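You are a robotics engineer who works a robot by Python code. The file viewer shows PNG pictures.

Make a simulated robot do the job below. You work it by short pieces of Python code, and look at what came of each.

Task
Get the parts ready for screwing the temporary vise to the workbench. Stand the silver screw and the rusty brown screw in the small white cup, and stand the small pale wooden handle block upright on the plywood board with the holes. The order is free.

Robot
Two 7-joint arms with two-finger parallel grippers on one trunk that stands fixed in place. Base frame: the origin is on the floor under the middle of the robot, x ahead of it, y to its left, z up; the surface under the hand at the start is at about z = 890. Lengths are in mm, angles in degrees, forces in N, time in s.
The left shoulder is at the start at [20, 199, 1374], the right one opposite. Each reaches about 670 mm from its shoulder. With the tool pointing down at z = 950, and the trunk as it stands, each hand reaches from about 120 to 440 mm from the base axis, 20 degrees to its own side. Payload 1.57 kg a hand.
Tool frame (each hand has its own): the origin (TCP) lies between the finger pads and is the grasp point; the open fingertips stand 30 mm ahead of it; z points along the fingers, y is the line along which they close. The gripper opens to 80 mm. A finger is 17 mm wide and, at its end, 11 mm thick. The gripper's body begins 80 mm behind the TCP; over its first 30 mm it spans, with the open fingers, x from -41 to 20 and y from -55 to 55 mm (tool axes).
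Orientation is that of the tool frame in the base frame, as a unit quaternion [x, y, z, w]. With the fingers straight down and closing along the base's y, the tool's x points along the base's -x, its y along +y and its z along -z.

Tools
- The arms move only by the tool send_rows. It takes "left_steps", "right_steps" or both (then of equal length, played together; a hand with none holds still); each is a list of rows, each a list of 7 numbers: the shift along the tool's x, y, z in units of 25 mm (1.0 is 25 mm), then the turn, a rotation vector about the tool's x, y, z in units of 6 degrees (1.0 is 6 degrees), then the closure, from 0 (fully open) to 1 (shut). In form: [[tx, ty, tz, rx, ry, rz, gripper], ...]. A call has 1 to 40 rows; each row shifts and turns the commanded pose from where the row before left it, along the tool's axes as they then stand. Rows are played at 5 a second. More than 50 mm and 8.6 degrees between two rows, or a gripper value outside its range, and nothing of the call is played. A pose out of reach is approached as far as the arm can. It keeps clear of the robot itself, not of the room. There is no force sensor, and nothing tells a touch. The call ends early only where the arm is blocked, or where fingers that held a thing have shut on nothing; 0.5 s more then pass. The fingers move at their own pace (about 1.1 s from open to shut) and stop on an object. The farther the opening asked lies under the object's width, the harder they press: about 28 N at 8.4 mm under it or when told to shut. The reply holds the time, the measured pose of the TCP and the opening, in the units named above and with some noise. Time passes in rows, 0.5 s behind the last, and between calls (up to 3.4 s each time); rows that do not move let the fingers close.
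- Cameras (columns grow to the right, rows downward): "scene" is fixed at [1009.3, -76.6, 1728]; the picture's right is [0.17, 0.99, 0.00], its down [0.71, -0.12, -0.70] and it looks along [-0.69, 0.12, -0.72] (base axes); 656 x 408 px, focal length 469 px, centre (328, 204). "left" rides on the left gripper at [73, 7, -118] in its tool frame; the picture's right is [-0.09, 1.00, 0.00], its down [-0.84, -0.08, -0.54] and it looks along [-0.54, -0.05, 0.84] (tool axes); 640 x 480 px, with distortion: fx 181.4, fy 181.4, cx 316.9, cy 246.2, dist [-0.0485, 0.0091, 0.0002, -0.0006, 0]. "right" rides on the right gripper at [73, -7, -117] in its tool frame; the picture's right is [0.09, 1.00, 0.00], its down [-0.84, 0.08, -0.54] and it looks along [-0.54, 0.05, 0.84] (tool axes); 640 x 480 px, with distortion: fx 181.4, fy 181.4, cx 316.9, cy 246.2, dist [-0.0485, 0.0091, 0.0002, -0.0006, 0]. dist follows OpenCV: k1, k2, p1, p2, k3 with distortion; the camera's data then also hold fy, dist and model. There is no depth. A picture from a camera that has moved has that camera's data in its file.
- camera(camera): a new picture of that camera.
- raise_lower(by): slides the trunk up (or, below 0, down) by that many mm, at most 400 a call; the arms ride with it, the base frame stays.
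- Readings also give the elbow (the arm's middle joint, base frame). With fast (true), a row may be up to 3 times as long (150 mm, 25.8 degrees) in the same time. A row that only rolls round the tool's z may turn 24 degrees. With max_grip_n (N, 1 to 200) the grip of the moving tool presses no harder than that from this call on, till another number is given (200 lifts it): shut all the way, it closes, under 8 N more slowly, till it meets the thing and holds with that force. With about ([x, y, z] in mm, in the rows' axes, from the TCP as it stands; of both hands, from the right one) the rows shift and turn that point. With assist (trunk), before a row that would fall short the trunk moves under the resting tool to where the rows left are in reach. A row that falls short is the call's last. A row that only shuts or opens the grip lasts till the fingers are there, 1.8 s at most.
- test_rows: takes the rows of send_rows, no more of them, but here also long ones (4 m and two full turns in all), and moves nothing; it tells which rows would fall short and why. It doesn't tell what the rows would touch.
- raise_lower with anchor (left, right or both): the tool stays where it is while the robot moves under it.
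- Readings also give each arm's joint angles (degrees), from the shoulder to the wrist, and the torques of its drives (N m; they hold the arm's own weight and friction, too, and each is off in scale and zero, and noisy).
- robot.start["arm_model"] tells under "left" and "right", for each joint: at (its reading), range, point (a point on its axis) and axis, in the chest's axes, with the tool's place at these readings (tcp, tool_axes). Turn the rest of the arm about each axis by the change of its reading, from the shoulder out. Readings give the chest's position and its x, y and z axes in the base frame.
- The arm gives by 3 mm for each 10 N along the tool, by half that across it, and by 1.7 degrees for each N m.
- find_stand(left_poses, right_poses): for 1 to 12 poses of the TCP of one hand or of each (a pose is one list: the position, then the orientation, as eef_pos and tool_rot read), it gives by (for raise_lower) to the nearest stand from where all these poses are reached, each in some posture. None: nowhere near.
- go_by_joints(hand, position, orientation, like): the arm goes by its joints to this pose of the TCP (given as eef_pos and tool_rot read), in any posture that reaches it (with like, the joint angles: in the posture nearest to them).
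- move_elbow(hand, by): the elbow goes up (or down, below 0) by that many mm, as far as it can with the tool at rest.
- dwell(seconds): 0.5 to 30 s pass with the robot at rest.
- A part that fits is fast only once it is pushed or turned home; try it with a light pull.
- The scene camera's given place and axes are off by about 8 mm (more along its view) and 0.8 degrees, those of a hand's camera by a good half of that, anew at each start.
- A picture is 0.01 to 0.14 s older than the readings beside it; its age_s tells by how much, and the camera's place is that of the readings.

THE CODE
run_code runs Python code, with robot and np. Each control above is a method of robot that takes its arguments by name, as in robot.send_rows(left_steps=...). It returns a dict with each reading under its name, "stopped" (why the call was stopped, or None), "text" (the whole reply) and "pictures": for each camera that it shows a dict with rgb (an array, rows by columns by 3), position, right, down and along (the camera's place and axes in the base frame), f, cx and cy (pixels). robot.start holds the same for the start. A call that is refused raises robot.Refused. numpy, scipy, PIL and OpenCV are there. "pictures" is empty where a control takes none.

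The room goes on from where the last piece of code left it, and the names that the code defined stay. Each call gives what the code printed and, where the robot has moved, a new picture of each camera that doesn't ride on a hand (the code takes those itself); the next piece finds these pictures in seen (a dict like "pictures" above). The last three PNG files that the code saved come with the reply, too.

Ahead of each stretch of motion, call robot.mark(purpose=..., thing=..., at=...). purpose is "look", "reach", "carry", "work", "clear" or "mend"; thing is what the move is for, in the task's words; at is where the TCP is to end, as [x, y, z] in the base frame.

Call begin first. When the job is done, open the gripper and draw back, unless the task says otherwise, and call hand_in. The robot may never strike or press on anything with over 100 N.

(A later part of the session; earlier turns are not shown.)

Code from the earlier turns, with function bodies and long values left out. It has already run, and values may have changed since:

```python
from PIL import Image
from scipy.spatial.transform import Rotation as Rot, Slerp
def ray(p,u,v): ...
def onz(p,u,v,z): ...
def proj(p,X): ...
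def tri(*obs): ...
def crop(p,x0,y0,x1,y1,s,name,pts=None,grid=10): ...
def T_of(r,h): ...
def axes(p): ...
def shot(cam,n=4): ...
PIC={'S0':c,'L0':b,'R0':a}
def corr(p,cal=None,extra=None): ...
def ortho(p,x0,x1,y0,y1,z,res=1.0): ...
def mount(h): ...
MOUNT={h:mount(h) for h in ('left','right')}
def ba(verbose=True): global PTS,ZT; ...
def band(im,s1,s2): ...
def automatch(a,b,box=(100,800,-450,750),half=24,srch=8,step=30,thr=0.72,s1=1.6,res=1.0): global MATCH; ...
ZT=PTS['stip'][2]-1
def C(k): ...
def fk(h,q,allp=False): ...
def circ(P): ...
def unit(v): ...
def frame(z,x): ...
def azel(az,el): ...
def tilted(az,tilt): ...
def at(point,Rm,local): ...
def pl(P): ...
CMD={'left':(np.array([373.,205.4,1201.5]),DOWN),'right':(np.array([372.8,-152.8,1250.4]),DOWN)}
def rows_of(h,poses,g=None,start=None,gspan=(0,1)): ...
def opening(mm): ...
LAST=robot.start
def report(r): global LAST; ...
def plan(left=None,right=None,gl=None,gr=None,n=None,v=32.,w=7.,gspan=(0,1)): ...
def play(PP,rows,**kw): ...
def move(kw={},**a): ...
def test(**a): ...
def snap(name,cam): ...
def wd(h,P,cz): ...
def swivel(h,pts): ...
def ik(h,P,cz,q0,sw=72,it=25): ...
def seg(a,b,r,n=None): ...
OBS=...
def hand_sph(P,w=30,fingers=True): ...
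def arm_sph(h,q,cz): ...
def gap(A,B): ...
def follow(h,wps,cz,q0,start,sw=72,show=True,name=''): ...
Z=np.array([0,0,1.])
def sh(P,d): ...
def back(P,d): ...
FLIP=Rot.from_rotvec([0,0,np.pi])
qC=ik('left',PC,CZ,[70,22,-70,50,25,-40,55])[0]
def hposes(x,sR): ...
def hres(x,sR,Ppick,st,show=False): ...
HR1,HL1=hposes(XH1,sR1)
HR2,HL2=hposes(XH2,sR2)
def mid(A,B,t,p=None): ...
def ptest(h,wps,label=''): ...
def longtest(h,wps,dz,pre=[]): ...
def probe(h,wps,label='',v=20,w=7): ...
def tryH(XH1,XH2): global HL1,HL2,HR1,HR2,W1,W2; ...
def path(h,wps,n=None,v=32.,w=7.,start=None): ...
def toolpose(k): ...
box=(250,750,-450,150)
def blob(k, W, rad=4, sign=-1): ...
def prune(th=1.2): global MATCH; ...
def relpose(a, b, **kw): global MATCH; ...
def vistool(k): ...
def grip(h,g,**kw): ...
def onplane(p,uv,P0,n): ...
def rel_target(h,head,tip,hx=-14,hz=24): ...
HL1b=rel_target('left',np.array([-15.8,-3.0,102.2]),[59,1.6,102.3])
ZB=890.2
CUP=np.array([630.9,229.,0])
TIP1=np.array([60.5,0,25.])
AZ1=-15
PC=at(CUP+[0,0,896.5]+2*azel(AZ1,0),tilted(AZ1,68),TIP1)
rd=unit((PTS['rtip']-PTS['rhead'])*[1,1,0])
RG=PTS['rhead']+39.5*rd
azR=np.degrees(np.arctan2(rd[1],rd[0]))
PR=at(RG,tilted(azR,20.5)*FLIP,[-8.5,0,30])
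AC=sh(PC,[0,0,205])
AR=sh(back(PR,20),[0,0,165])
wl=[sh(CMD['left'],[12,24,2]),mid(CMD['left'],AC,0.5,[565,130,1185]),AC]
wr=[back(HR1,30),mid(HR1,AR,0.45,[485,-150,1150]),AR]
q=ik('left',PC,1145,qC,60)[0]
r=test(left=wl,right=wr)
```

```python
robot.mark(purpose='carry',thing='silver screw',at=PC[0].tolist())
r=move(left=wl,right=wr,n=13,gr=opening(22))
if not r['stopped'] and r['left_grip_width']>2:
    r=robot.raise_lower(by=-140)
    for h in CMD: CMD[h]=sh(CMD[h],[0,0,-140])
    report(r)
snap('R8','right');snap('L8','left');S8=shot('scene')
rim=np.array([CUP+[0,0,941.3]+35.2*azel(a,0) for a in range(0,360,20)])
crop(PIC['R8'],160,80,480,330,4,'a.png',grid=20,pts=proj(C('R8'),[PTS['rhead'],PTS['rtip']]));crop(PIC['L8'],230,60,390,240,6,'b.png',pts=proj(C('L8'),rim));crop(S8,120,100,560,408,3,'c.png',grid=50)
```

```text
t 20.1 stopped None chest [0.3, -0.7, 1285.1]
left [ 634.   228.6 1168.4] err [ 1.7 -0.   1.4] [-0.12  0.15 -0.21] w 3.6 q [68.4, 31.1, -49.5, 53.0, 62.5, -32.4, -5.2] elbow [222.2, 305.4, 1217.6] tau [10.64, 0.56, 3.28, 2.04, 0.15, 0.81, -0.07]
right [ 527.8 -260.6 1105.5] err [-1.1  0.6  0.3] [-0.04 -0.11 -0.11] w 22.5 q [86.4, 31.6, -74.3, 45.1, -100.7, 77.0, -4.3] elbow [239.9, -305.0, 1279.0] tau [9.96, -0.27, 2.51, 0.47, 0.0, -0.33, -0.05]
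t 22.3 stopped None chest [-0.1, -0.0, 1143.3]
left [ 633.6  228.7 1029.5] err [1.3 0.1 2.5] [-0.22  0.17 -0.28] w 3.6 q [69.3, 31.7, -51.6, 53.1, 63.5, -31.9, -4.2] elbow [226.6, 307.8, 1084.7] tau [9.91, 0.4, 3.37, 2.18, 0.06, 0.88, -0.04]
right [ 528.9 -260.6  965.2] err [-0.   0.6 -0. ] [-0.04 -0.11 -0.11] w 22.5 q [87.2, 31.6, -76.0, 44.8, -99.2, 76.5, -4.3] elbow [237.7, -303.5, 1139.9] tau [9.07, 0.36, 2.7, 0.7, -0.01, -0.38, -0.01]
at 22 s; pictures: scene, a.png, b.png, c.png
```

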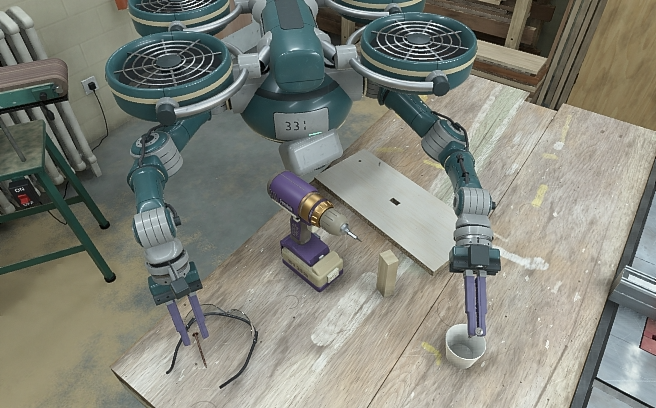

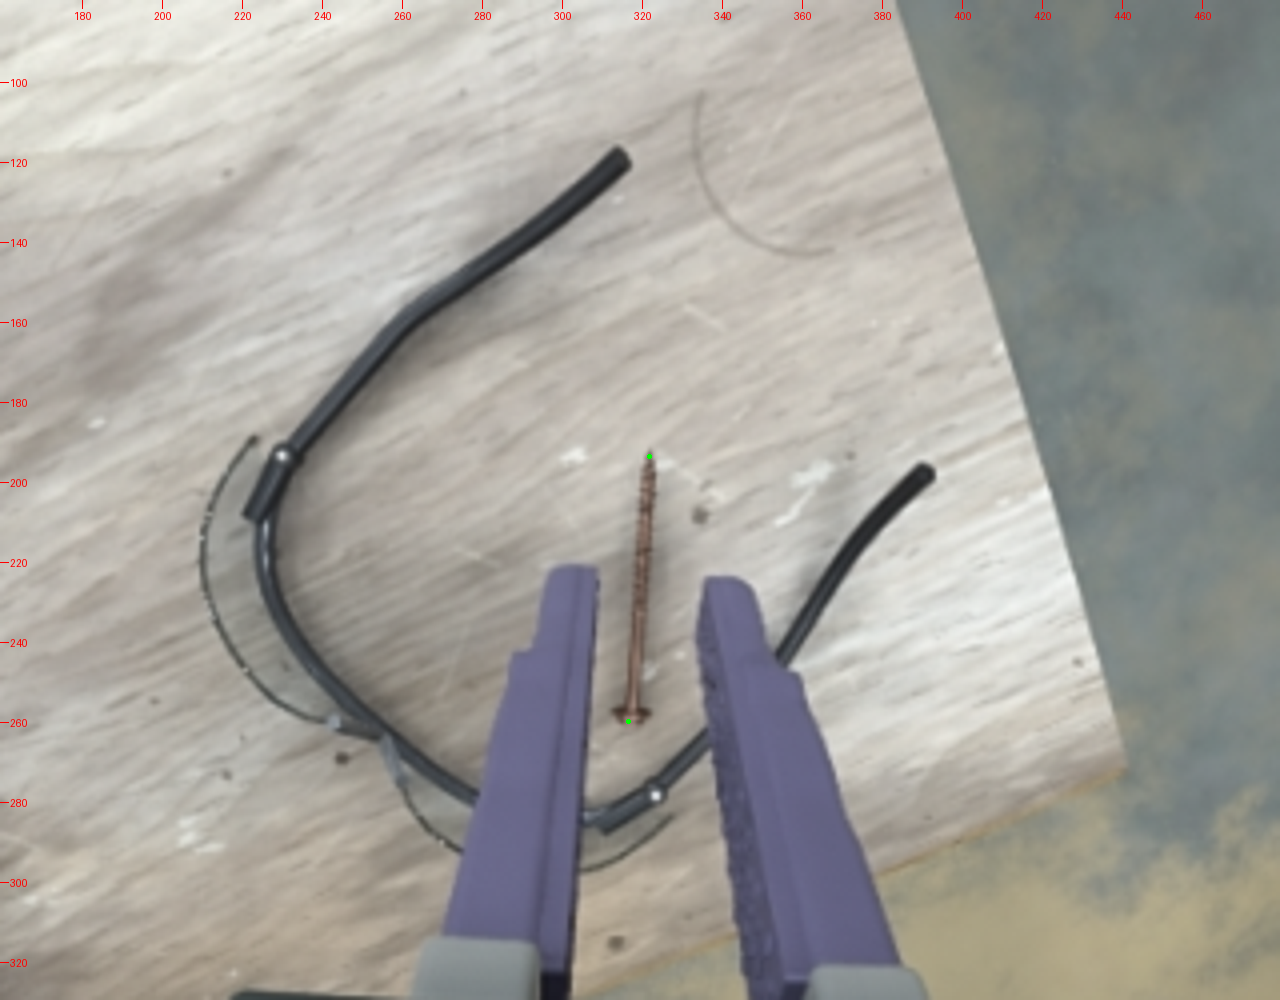

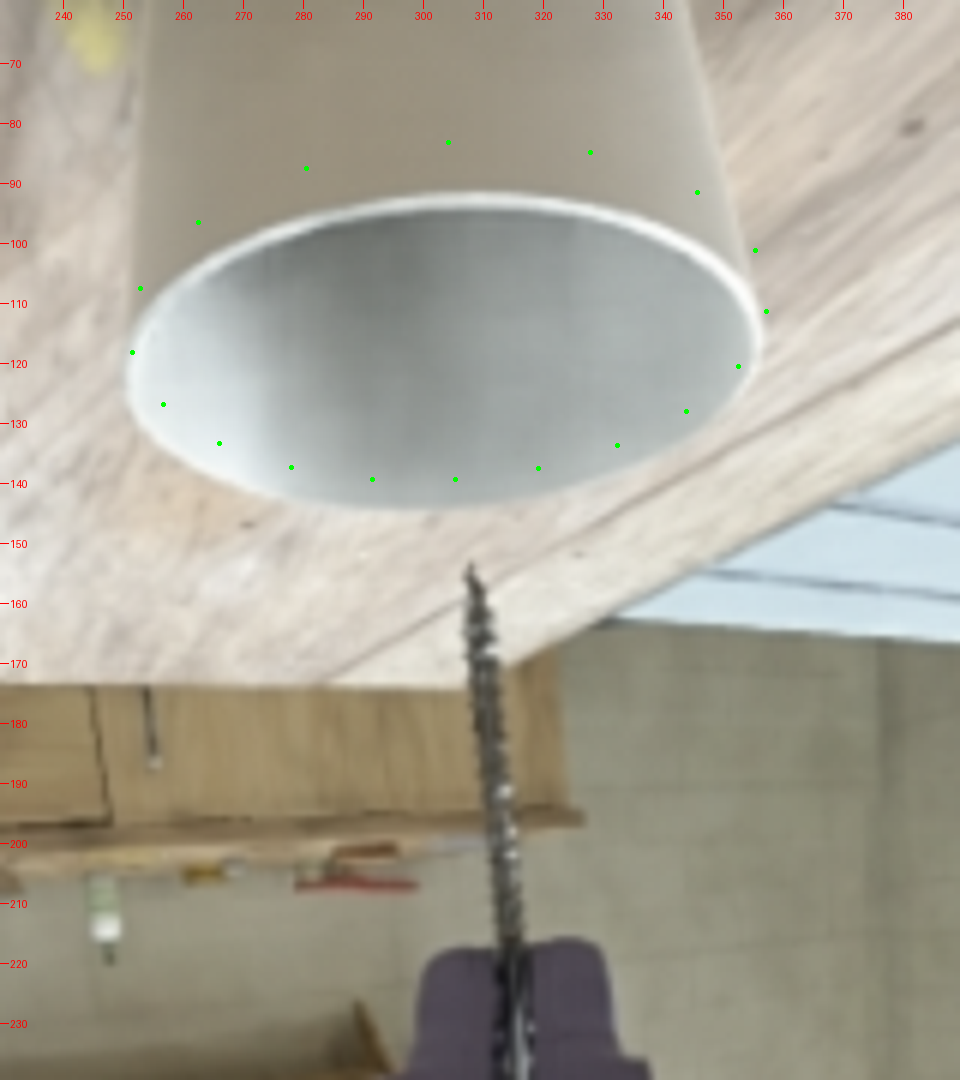

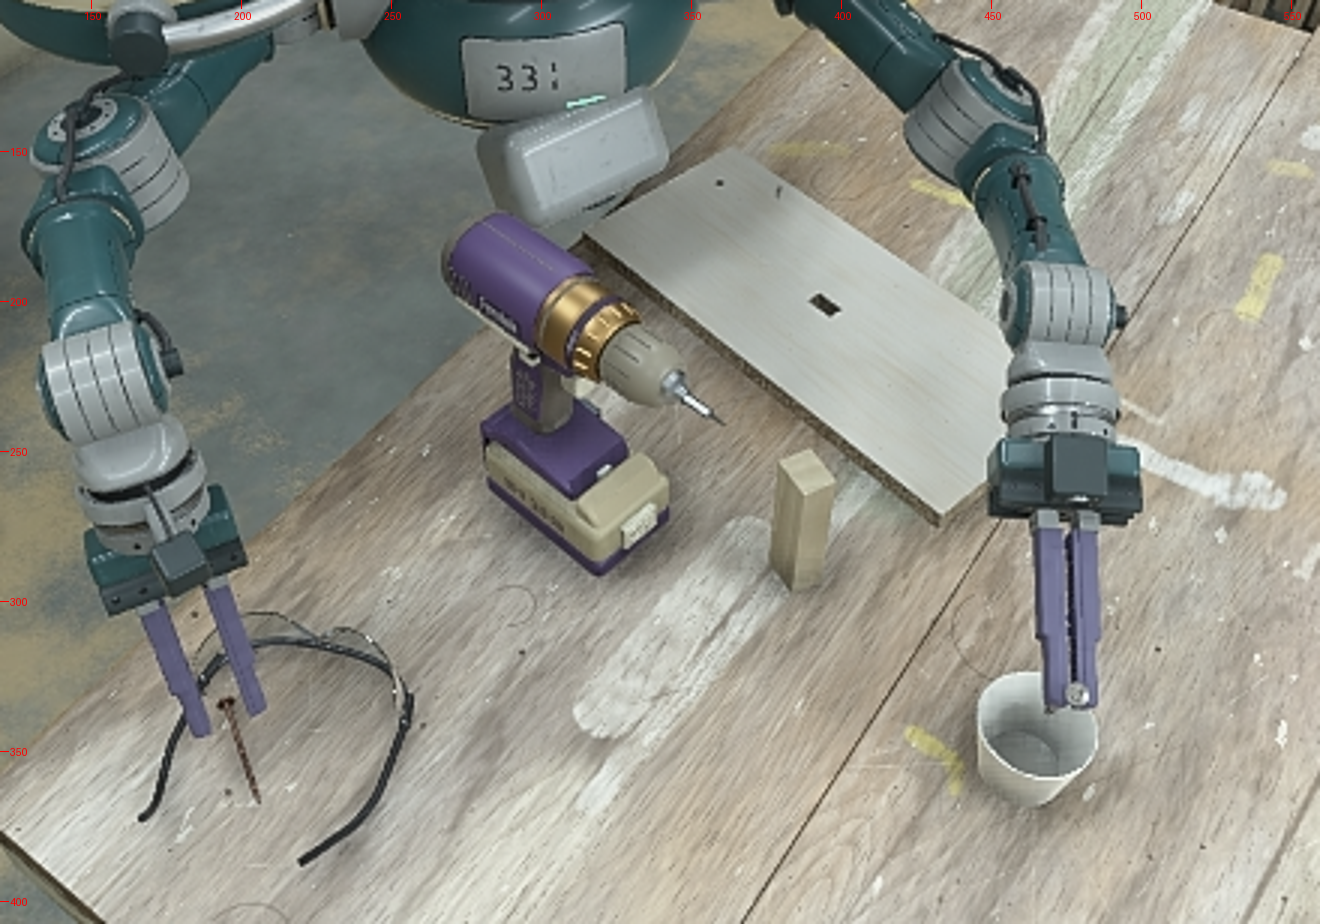

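```python
rimL=[(309,92.8),(280,96.3),(262,104.5),(251.3,121),(258,133),(275,141.3),(299,143.8),(325,140),(345,131),(355.7,116),(349,103),(332,95.3)]
rimS=[(461,323.8),(445.7,338),(485,345),(469,359.2),(452,352),(479,331),(450,328.5),(482,354)]
def cupfit(k):
    for z in (941,943,945,947,949): print(z,circ(np.array([onz(C(k),*u,z) for u in rimL])),circ(np.array([onz(C('S0'),*u,z) for u in rimS])))
cupfit('L8')
try:
    relpose('S0','L8',box=(480,800,-50,560),s1=1.8,half=22,step=18,thr=0.6); print(vistool('L8')[0]); cupfit('L8')
except Exception as e: print(e)
for z in (890,893,896,899): print('floor',z,circ(np.array([onz(C('S0'),*u,z) for u in [(450.5,346),(458,343),(465,344.5),(470,348.7),(472.3,355)]])))
relpose('R2','R8',box=box,s1=1.0,half=14,step=14,thr=0.65); print(vistool('R8')[0])
Image.fromarray(np.hstack([ortho(C(k),480,800,50,450,ZT,0.6) for k in ('S0','L8')])).save('a.png')
crop(PIC['L8'],0,0,640,300,2,'b.png',grid=20)
crop(PIC['R8'],295,185,345,270,12,'c.png',grid=5,pts=proj(C('R8'),[PTS['rhead'],PTS['rtip']]))
```

```text
941 (array([638.9, 225.3]), np.float64(36.7)) (array([629.8, 229.4]), np.float64(35.3))
943 (array([634.7, 226.7]), np.float64(35.6)) (array([630.8, 228.6]), np.float64(35.2))
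945 (array([630.4, 228.1]), np.float64(34.4)) (array([631.8, 227.8]), np.float64(35.1))
947 (array([626.2, 229.5]), np.float64(33.3)) (array([632.7, 227. ]), np.float64(35.0))
949 (array([622. , 230.9]), np.float64(32.1)) (array([633.7, 226.2]), np.float64(35.0))
L8 11 extra [-0.02  0.1  -1.63 -0.05  0.13 -0.09] res 0.1114757076698825
[ 632.4058667   228.55651725 1028.12126517]
941 (array([637.4, 225.9]), np.float64(36.7)) (array([629.8, 229.4]), np.float64(35.3))
943 (array([633.2, 227.3]), np.float64(35.6)) (array([630.8, 228.6]), np.float64(35.2))
945 (array([628.9, 228.7]), np.float64(34.4)) (array([631.8, 227.8]), np.float64(35.1))
947 (array([624.7, 230.1]), np.float64(33.3)) (array([632.7, 227. ]), np.float64(35.0))
949 (array([620.4, 231.5]), np.float64(32.2)) (array([633.7, 226.2]), np.float64(35.0))
floor 890 (array([628.1, 230.9]), np.float64(22.2))
floor 893 (array([629.4, 229.8]), np.float64(22.2))
floor 896 (array([630.8, 228.6]), np.float64(22.1))
floor 899 (array([632.2, 227.5]), np.float64(22.0))
R8 72 extra [-0.27  1.11  0.06 -0.07 -0.11  0.05] res 0.058749402615092094
[ 527.42880984 -260.41367398  965.88819668]
at 22 s; pictures: a.png, b.png, c.png
```

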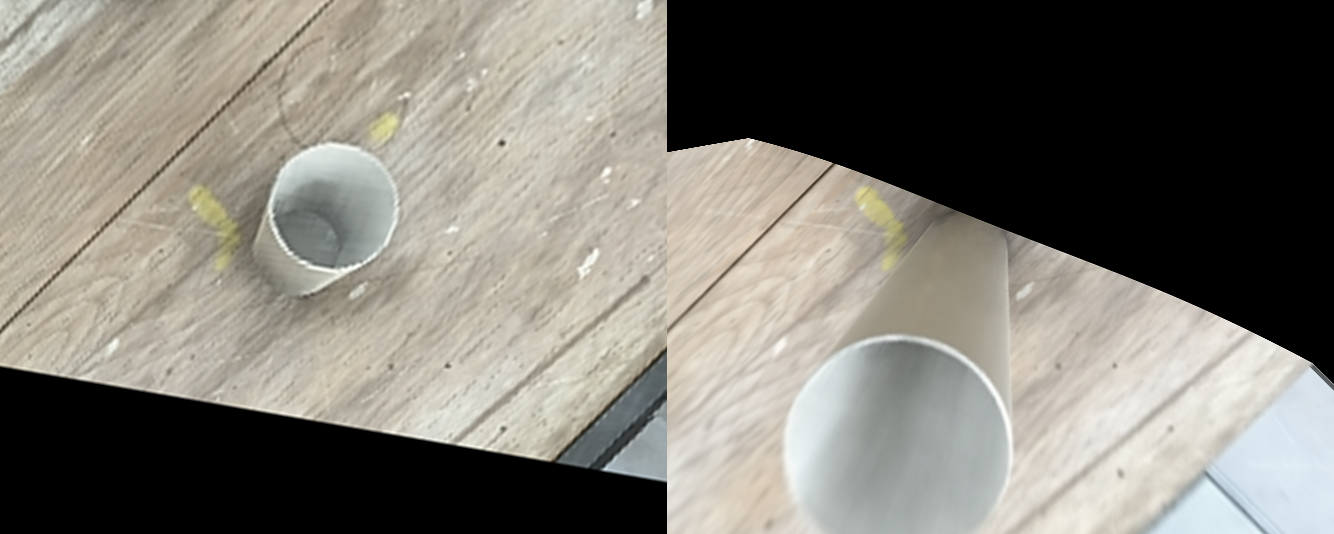

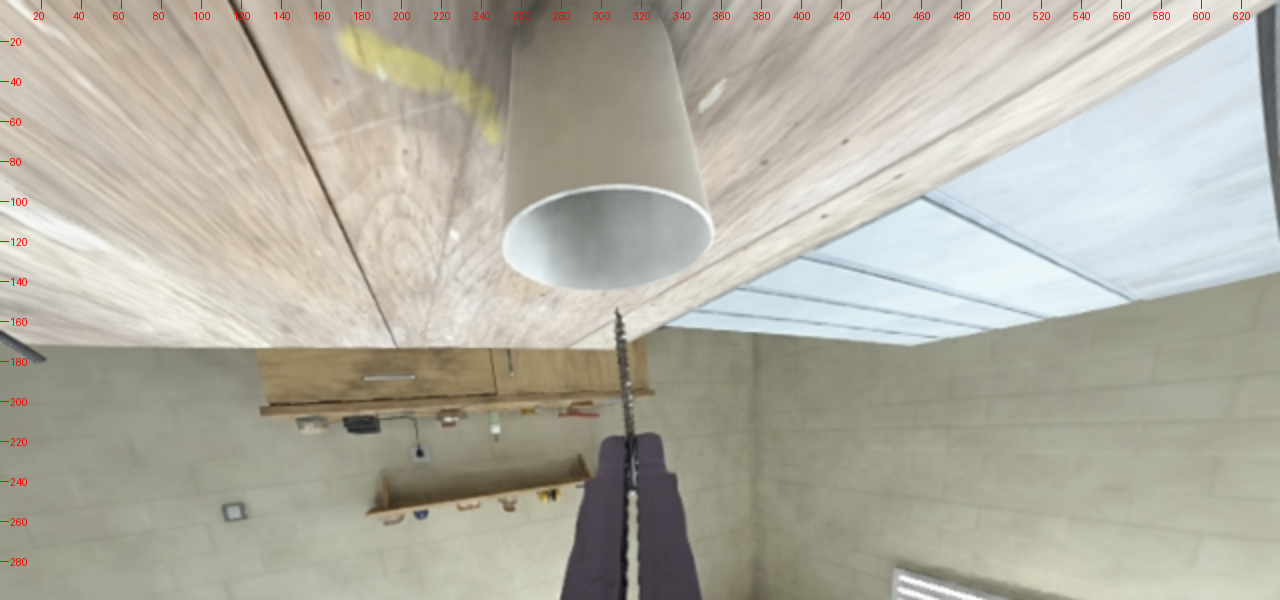

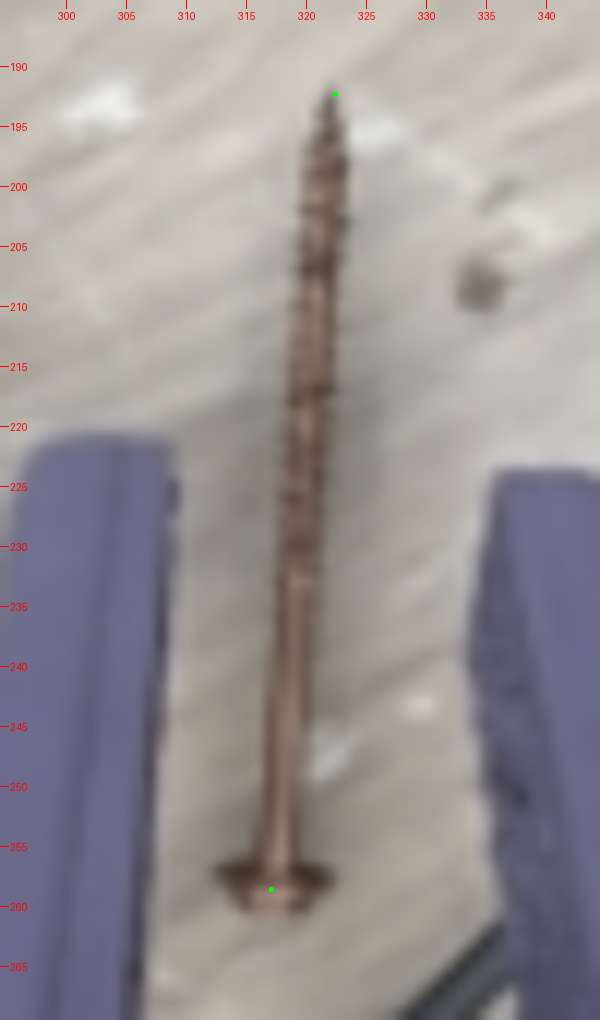

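```python
PIC['R4']=OLD['R4']; relpose('R2','R4',box=box,s1=1.0,half=14,step=14); zc=vistool('R4')[0][2]-30; print('contact z (visual)',zc); PIC.pop('R4')
CUP=np.array([631.3,228.,0])
PC=at(CUP+[0,0,896.3]+1*azel(AZ1,0),tilted(AZ1,68),TIP1)
offR=vistool('R8')[0]-CMD['right'][0]; print(offR)
RG[2]=zc-0.5*offR[2]; PR=at(RG-offR*[.5,.5,0],tilted(azR,20.5)*FLIP,[-8.5,0,30])
r=test(left=[PC],right=[back(PR,12),PR],n=8)
if 'every row' in r['text']:
    robot.mark(purpose='carry',thing='silver screw',at=PC[0].tolist())
    move(left=[PC],right=[back(PR,12),PR],n=8,gr=opening(18))
    snap('R9','right');snap('L9','left');S9=shot('scene')
    crop(PIC['R9'],260,170,380,290,8,'a.png');crop(PIC['L9'],230,120,390,280,6,'b.png');crop(S9,430,300,510,380,12,'c.png')
    relpose('R8','R9',box=box,s1=1.0,half=14,step=14,thr=0.65); t,Rm=vistool('R9'); print(t,t+Rm.apply([[-8.5,-9,30],[-8.5,9,30]]),Rm.inv().apply(np.array([PTS['rhead'],PTS['rtip']])-t))
```

```text
R4 33 extra [-0.22  0.13 -1.23 -0.03 -0.09 -0.02] res 0.03497252542950946
contact z (visual) 890.3245640731741
[-1.51055794  0.75105416  0.67782448]
8 rows: every row is in reach
t 24.3 stopped None chest [-0.2, -0.0, 1143.3]
left [632.2 228.9 961.2] err [ 0.4  1.  -0.6] [-0.11  0.22 -0.2 ] w 3.6 q [62.6, 27.6, -50.5, 44.7, 70.9, -22.5, -16.8] elbow [223.9, 292.2, 1059.3] tau [9.63, 0.88, 2.79, 2.62, -0.04, 0.78, 0.03]
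right [ 535.5 -258.3  920.9] err [-0.9  1.2 -0.2] [-0.04 -0.11 -0.11] w 18.4 q [82.3, 27.8, -76.3, 37.5, -99.4, 70.4, -8.2] elbow [242.0, -288.9, 1120.6] tau [9.79, 0.03, 2.48, 0.5, 0.05, -0.4, 0.0]
R9 176 extra [ 0.13  1.31 -0.07  0.08 -0.06  0.01] res 0.04034839838152493
[ 534.27481814 -258.81483486  921.69246992] [[ 534.20496961 -249.47431114  890.6119336 ]
 [ 539.33092005 -266.72900323  890.62718749]] [[-42.82070018   0.72315665  12.37087813]
 [ 26.74759556   0.68745904  43.37629258]]
at 24 s; pictures: scene, a.png, b.png, c.png
```

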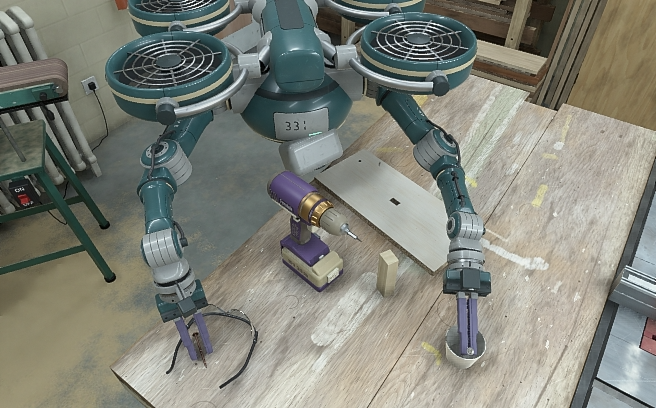

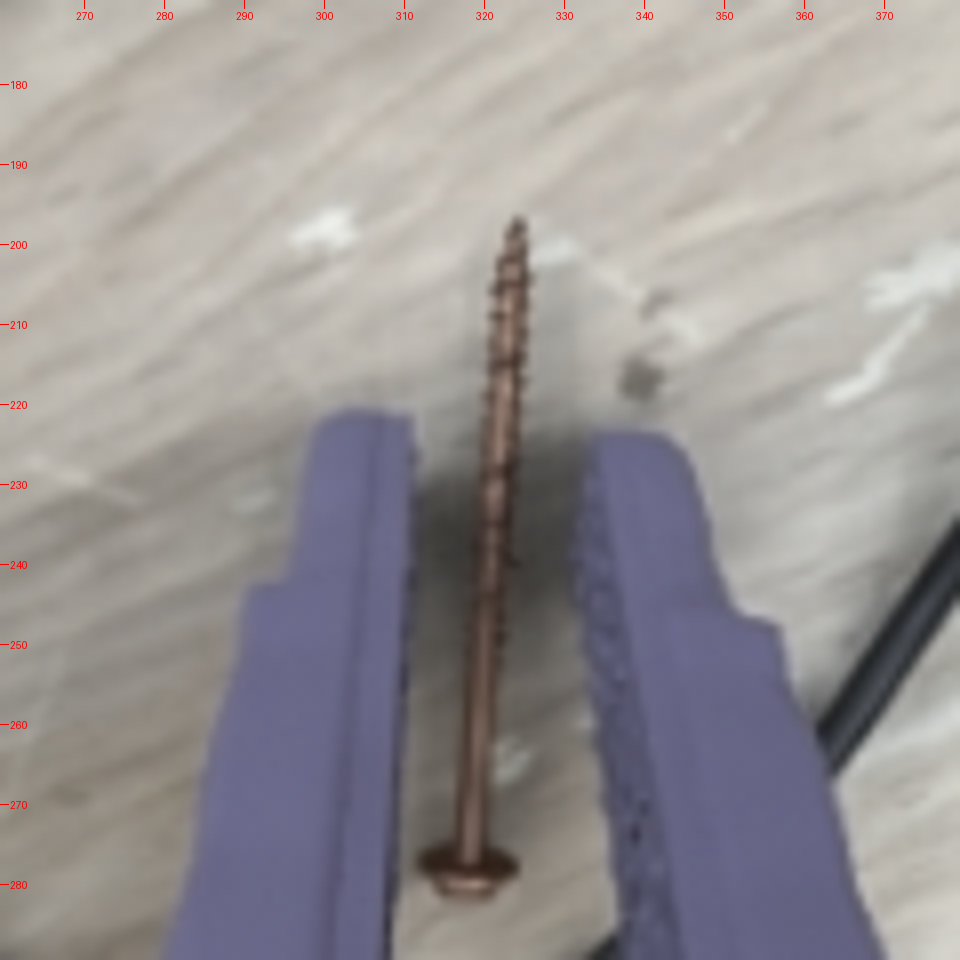

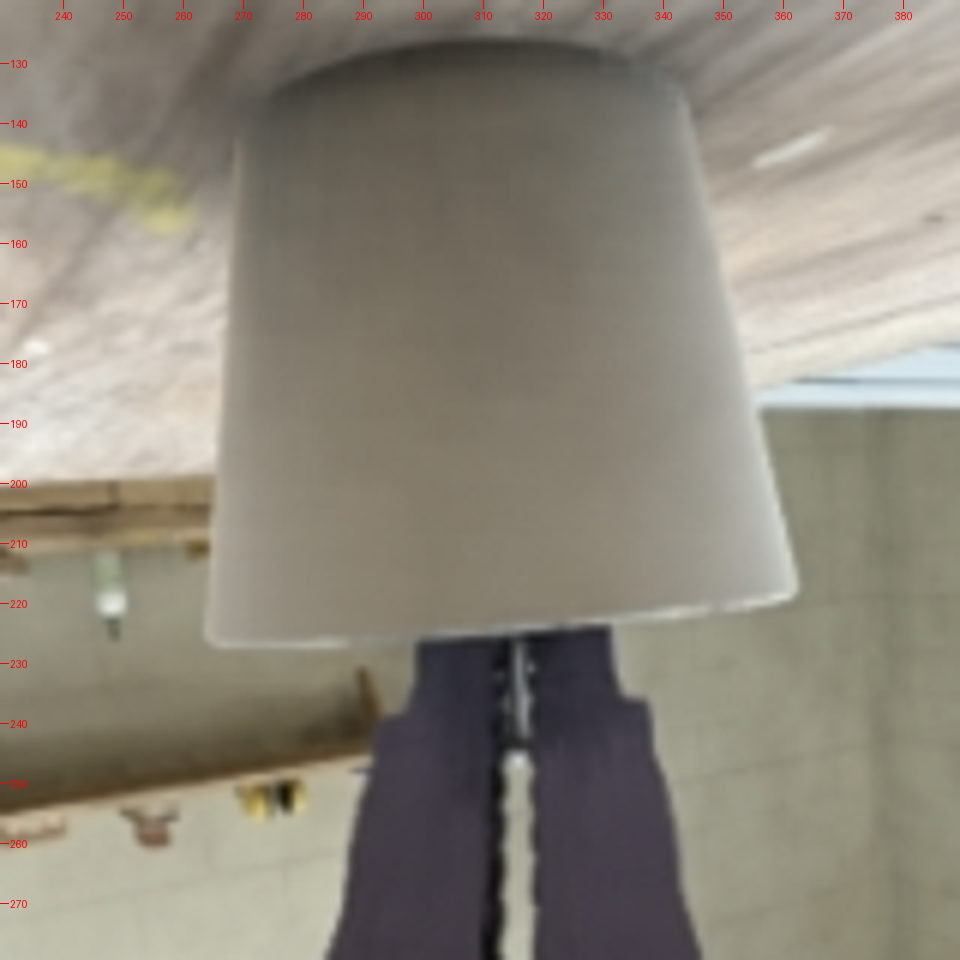

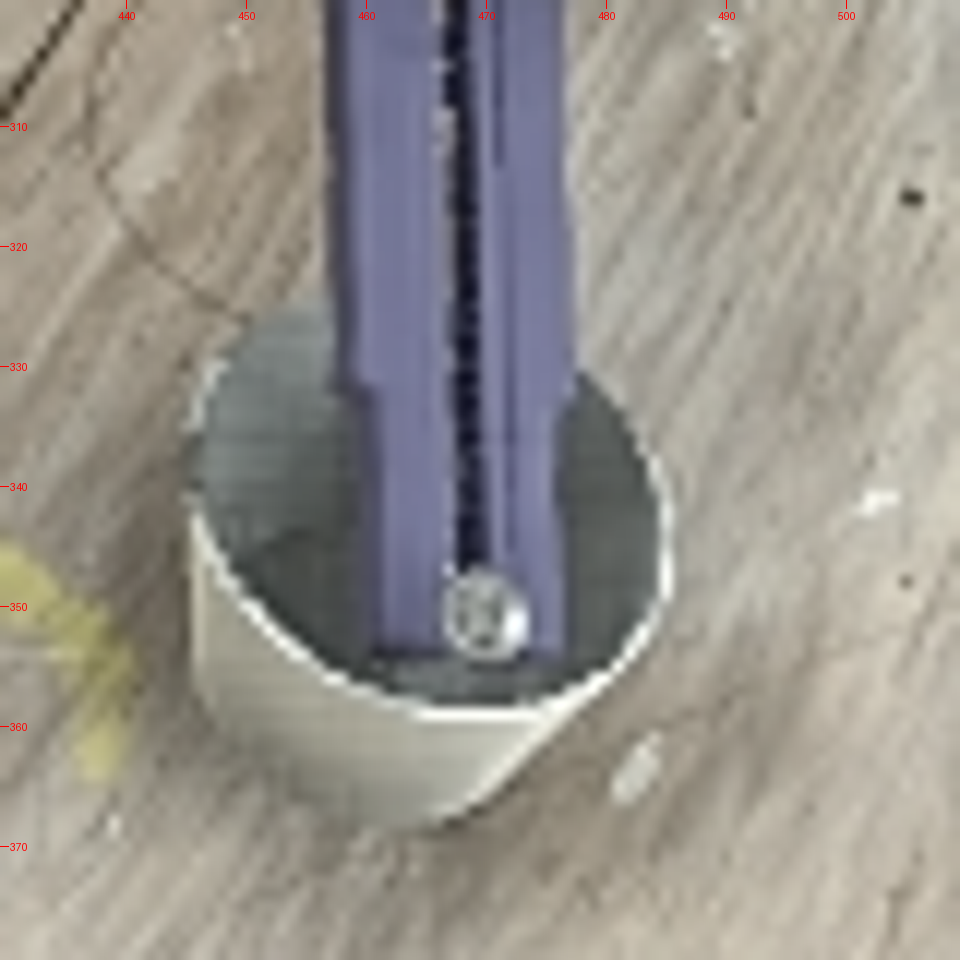

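```python
robot.mark(purpose='clear',thing='silver screw',at=sh(PC,[0,0,140])[0].tolist())
grip('left',opening(13))
robot.mark(purpose='reach',thing='rusty brown screw',at=PR[0].tolist())
grip('right',1.0)
snap('R10','right');snap('L10','left');S10=shot('scene')
crop(PIC['R10'],260,170,380,290,8,'a.png');crop(PIC['L10'],230,120,390,280,6,'b.png');crop(S10,430,300,510,380,12,'c.png')
```

```text
t 25.1 stopped None chest [-0.1, -0.0, 1143.3]
left [632.2 228.7 961.1] err [ 0.4  0.8 -0.7] [-0.19  0.13  0.31] w 13.3 q [62.5, 27.7, -50.9, 45.4, 68.5, -22.4, -13.8] elbow [223.9, 292.2, 1059.3] tau [9.85, 1.63, 2.68, 2.58, 0.04, 0.71, -0.04]
right [ 535.8 -258.1  921.1] err [-0.6  1.4  0. ] [-0.13 -0.12 -0.24] w 18.4 q [82.3, 27.8, -76.3, 37.5, -99.4, 70.3, -8.1] elbow [242.0, -288.9, 1120.6] tau [9.42, 0.5, 2.48, 0.65, 0.03, -0.28, 0.02]
t 26.1 stopped None chest [-0.1, -0.0, 1143.3]
left [632.2 228.7 961.1] err [ 0.4  0.8 -0.7] [-0.1   0.12  0.37] w 13.3 q [62.5, 27.7, -50.9, 45.4, 68.5, -22.4, -13.9] elbow [223.9, 292.2, 1059.3] tau [9.87, 1.44, 2.78, 2.78, 0.1, 0.75, -0.01]
right [ 535.8 -258.1  921.1] err [-0.6  1.4  0. ] [-0.13 -0.12 -0.24] w 3.3 q [82.4, 27.8, -76.3, 37.5, -99.4, 70.3, -8.1] elbow [242.0, -288.9, 1120.6] tau [9.53, 0.35, 2.5, 0.61, 0.04, -0.29, -0.01]
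at 26 s; pictures: scene, a.png, b.png, c.png
```

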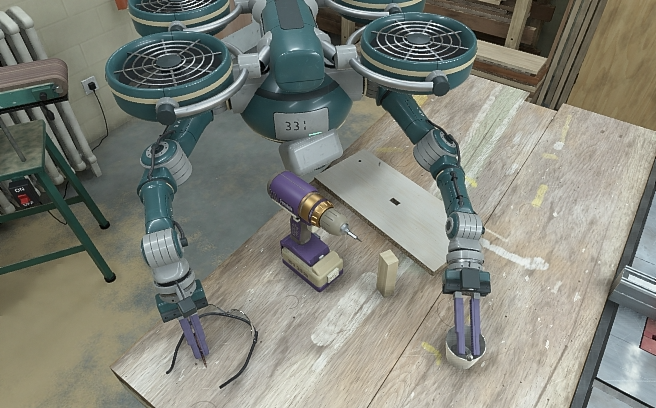

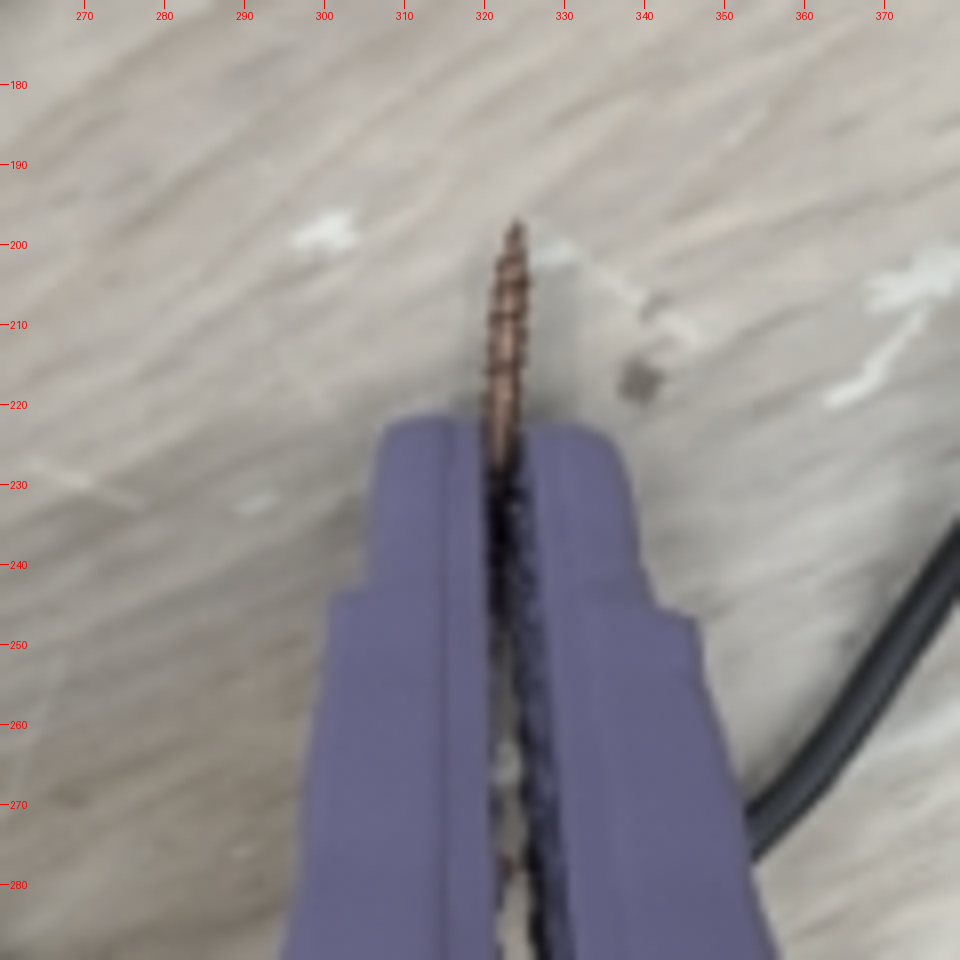

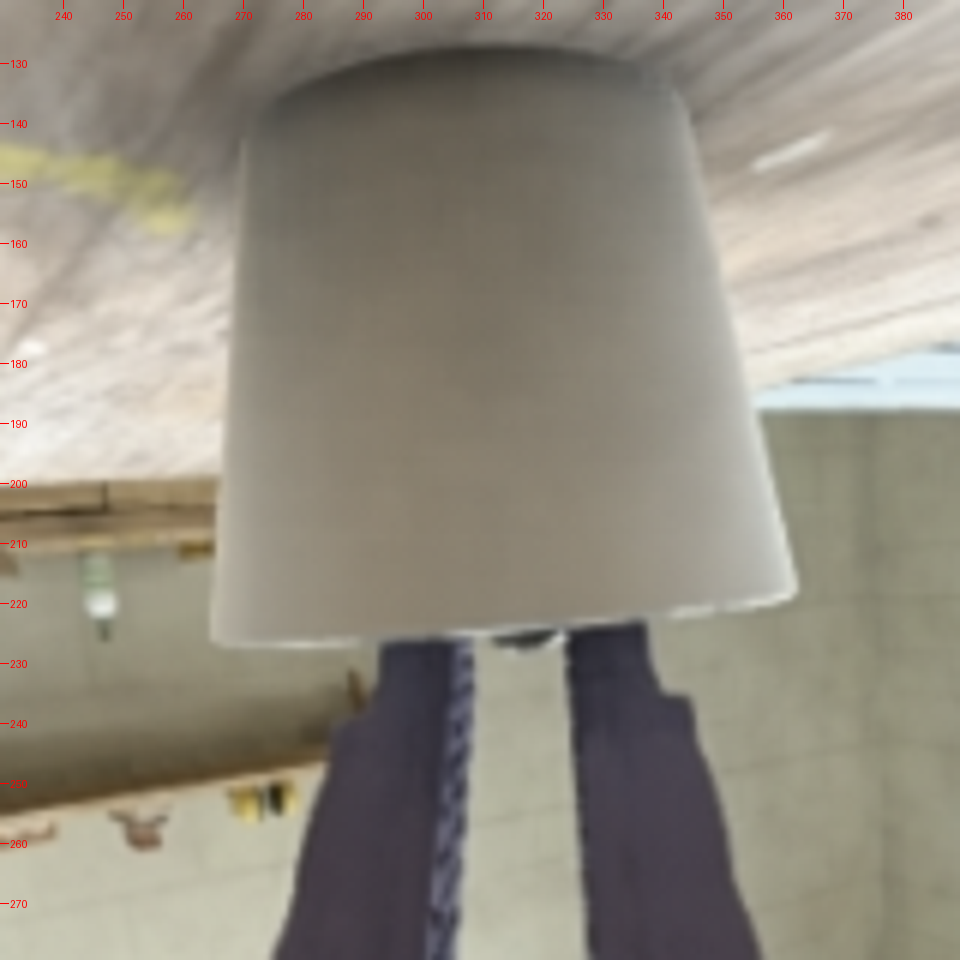

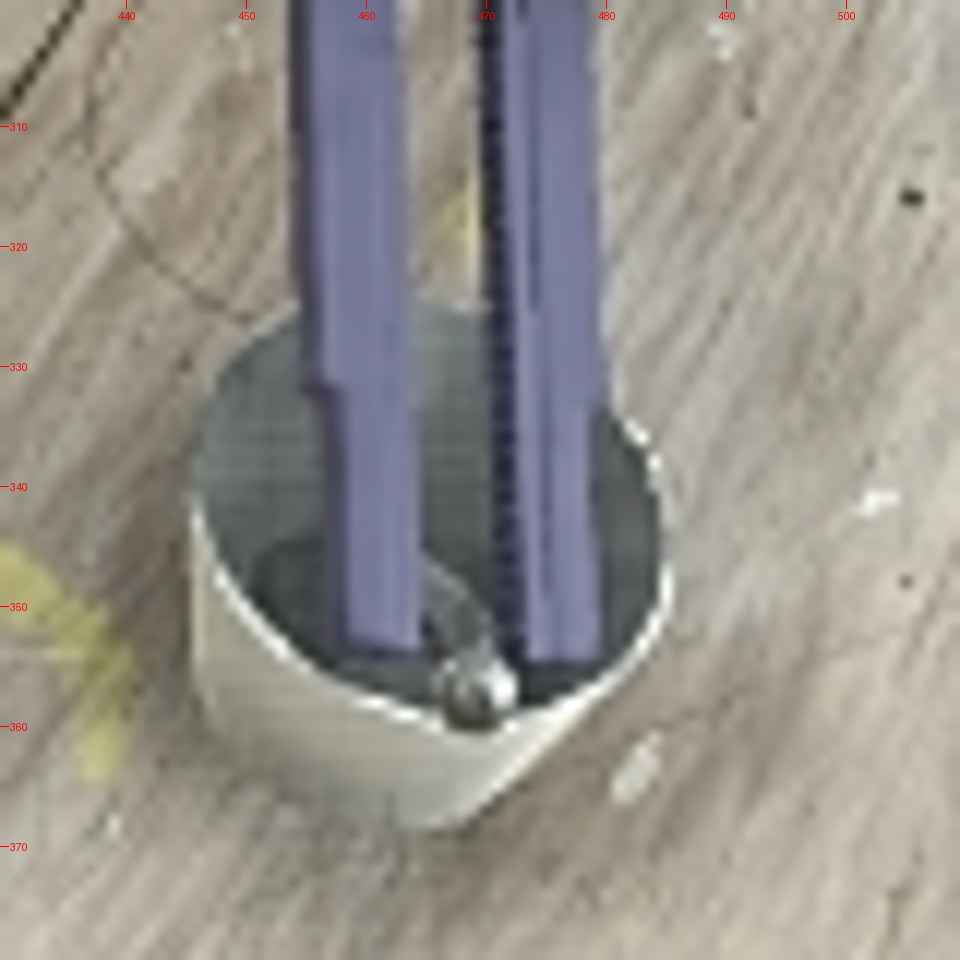

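```python
robot.mark(purpose='carry',thing='rusty brown screw',at=HR2[0].tolist())
r=robot.raise_lower(by=140)
for h in CMD: CMD[h]=sh(CMD[h],[0,0,140])
report(r)
for k in ('R9','L9','R10','L10'): OLD[k]=PIC.pop(k)
snap('R11','right');snap('L11','left');S11=shot('scene')
crop(PIC['R11'],260,170,380,290,8,'a.png');crop(S11,140,240,240,390,7,'b.png');crop(S11,430,305,510,380,12,'c.png')
```

```text
t 28.5 stopped None chest [0.5, 0.2, 1283.4]
left [ 633.2  228.8 1101.2] err [ 1.4  0.9 -0.6] [-0.16  0.13  0.47] w 13.3 q [63.1, 28.0, -52.8, 45.3, 69.5, -21.7, -13.2] elbow [223.7, 293.8, 1197.6] tau [10.32, 1.77, 2.8, 3.15, -0.03, 0.66, 0.01]
right [ 536.4 -259.4 1060.5] err [-0.   0.1 -0.6] [-0.04 -0.11 -0.11] w 3.3 q [82.5, 27.6, -76.8, 37.0, -98.9, 70.1, -8.4] elbow [242.0, -288.8, 1259.6] tau [10.06, 1.02, 2.44, 0.85, 0.06, -0.23, -0.01]
at 29 s; pictures: scene, a.png, b.png, c.png
```

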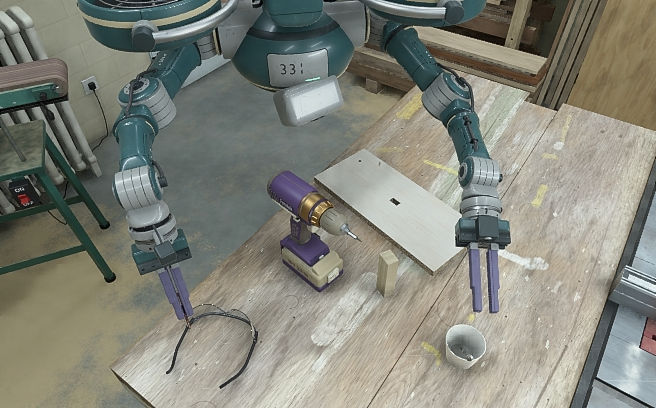

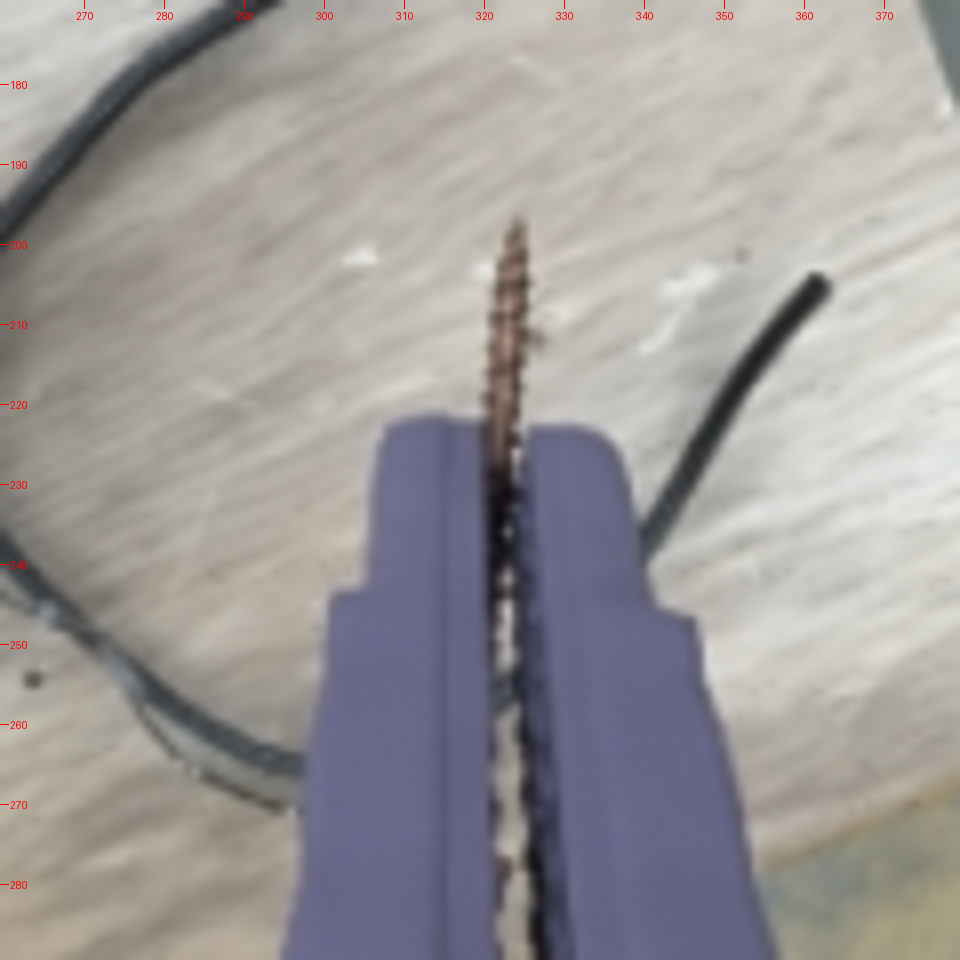

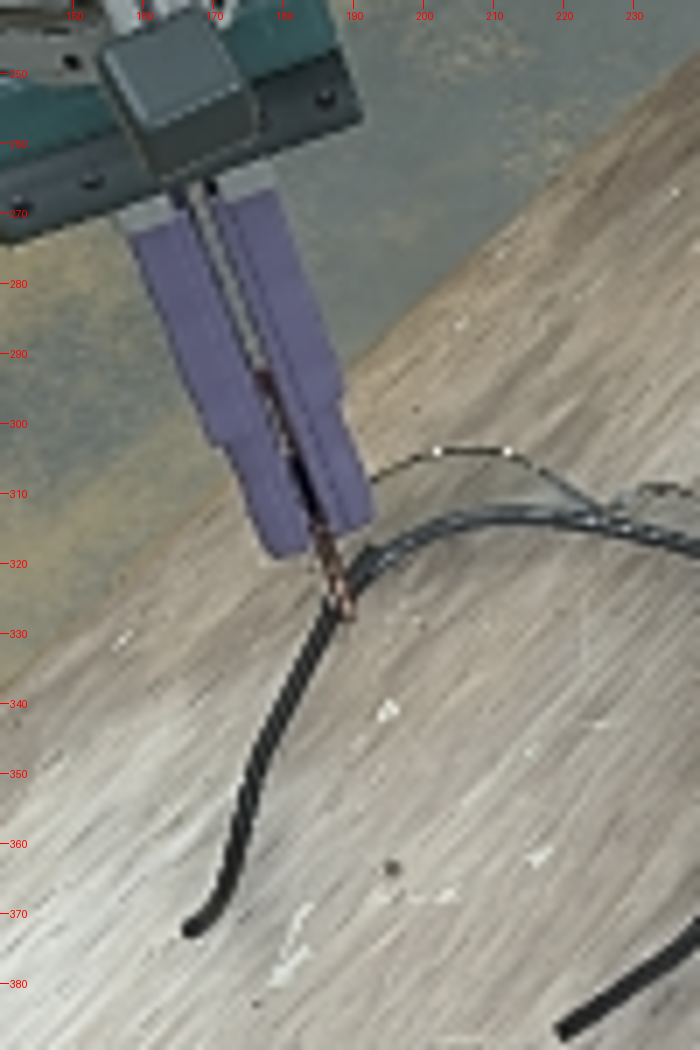

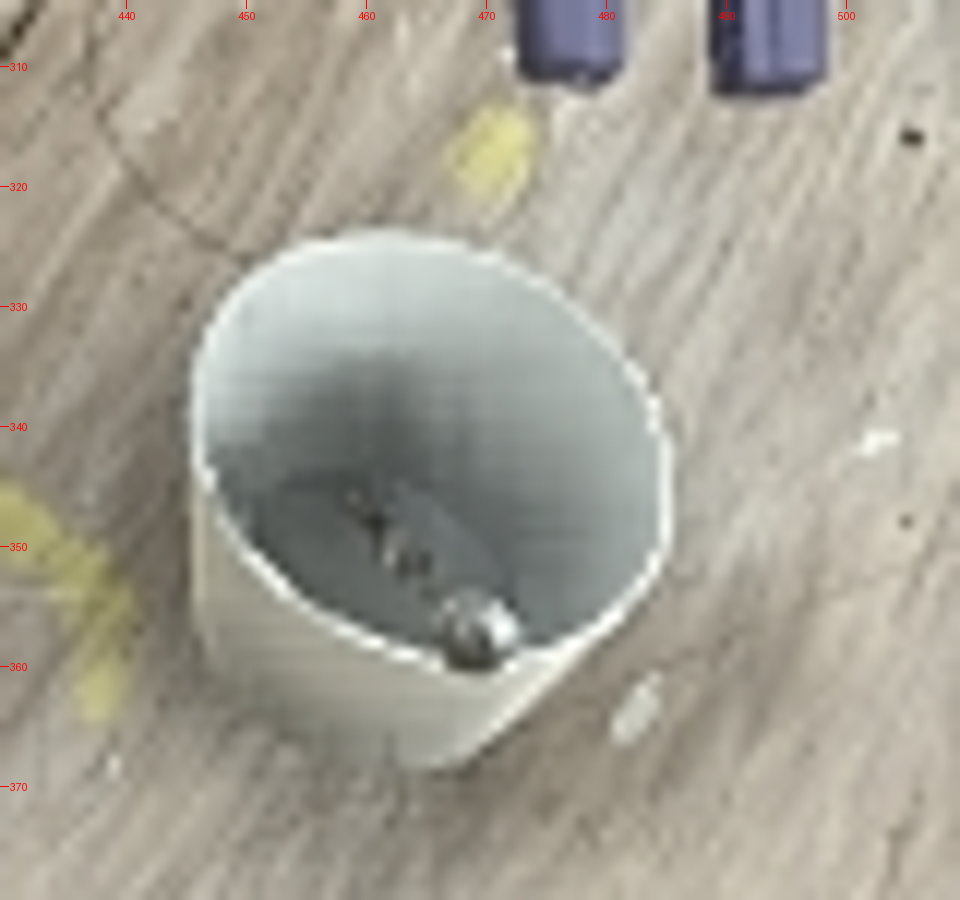

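```python
PIC['L10']=OLD['L10']; S=C('S0')
print('head',tri((S,469,357),(C('L10'),317,225)))
print('rim now',circ(np.array([onz(S,*u,944) for u in [(461,324.2),(445.9,338),(485.1,345),(473,359.3),(452,352.2),(479,331.2),(450,328.9),(482,354.4)]])))
for z in (890,893,896): print('tip',onz(S,458.7,344.3,z))
print(proj(C('L10'),[CUP+[0,0,944]+35*azel(a,0) for a in (-15,165,75,-105)]),C('L10')['position'])
print(onz(C('L10'),310,127,ZT)-CUP)
crop(PIC['L11'],240,0,360,120,8,'a.png',pts=proj(C('L11'),[CUP+[0,0,944]+35*azel(a,0) for a in range(0,360,30)]))
crop(PIC['L10'],295,210,340,240,20,'b.png',grid=5)
PIC.pop('L10');
```

```text
head (array([664.3, 221.6, 949.1]), [0.6, 0.6])
rim now (array([632. , 228.2]), np.float64(35.1))
tip [609.30372542 234.47533915 890.        ]
tip [610.75155834 233.33216878 893.        ]
tip [612.19939126 232.18899842 896.        ]
[[313.47421718 219.512012  ]
 [308.59250514 224.23359256]
 [358.45777548 217.51227444]
 [265.70691139 225.12809871]] [501.08423566 270.37131057 938.14536256]
[-21.89063337  11.04219903 889.12212354]
at 29 s; pictures: a.png, b.png
```

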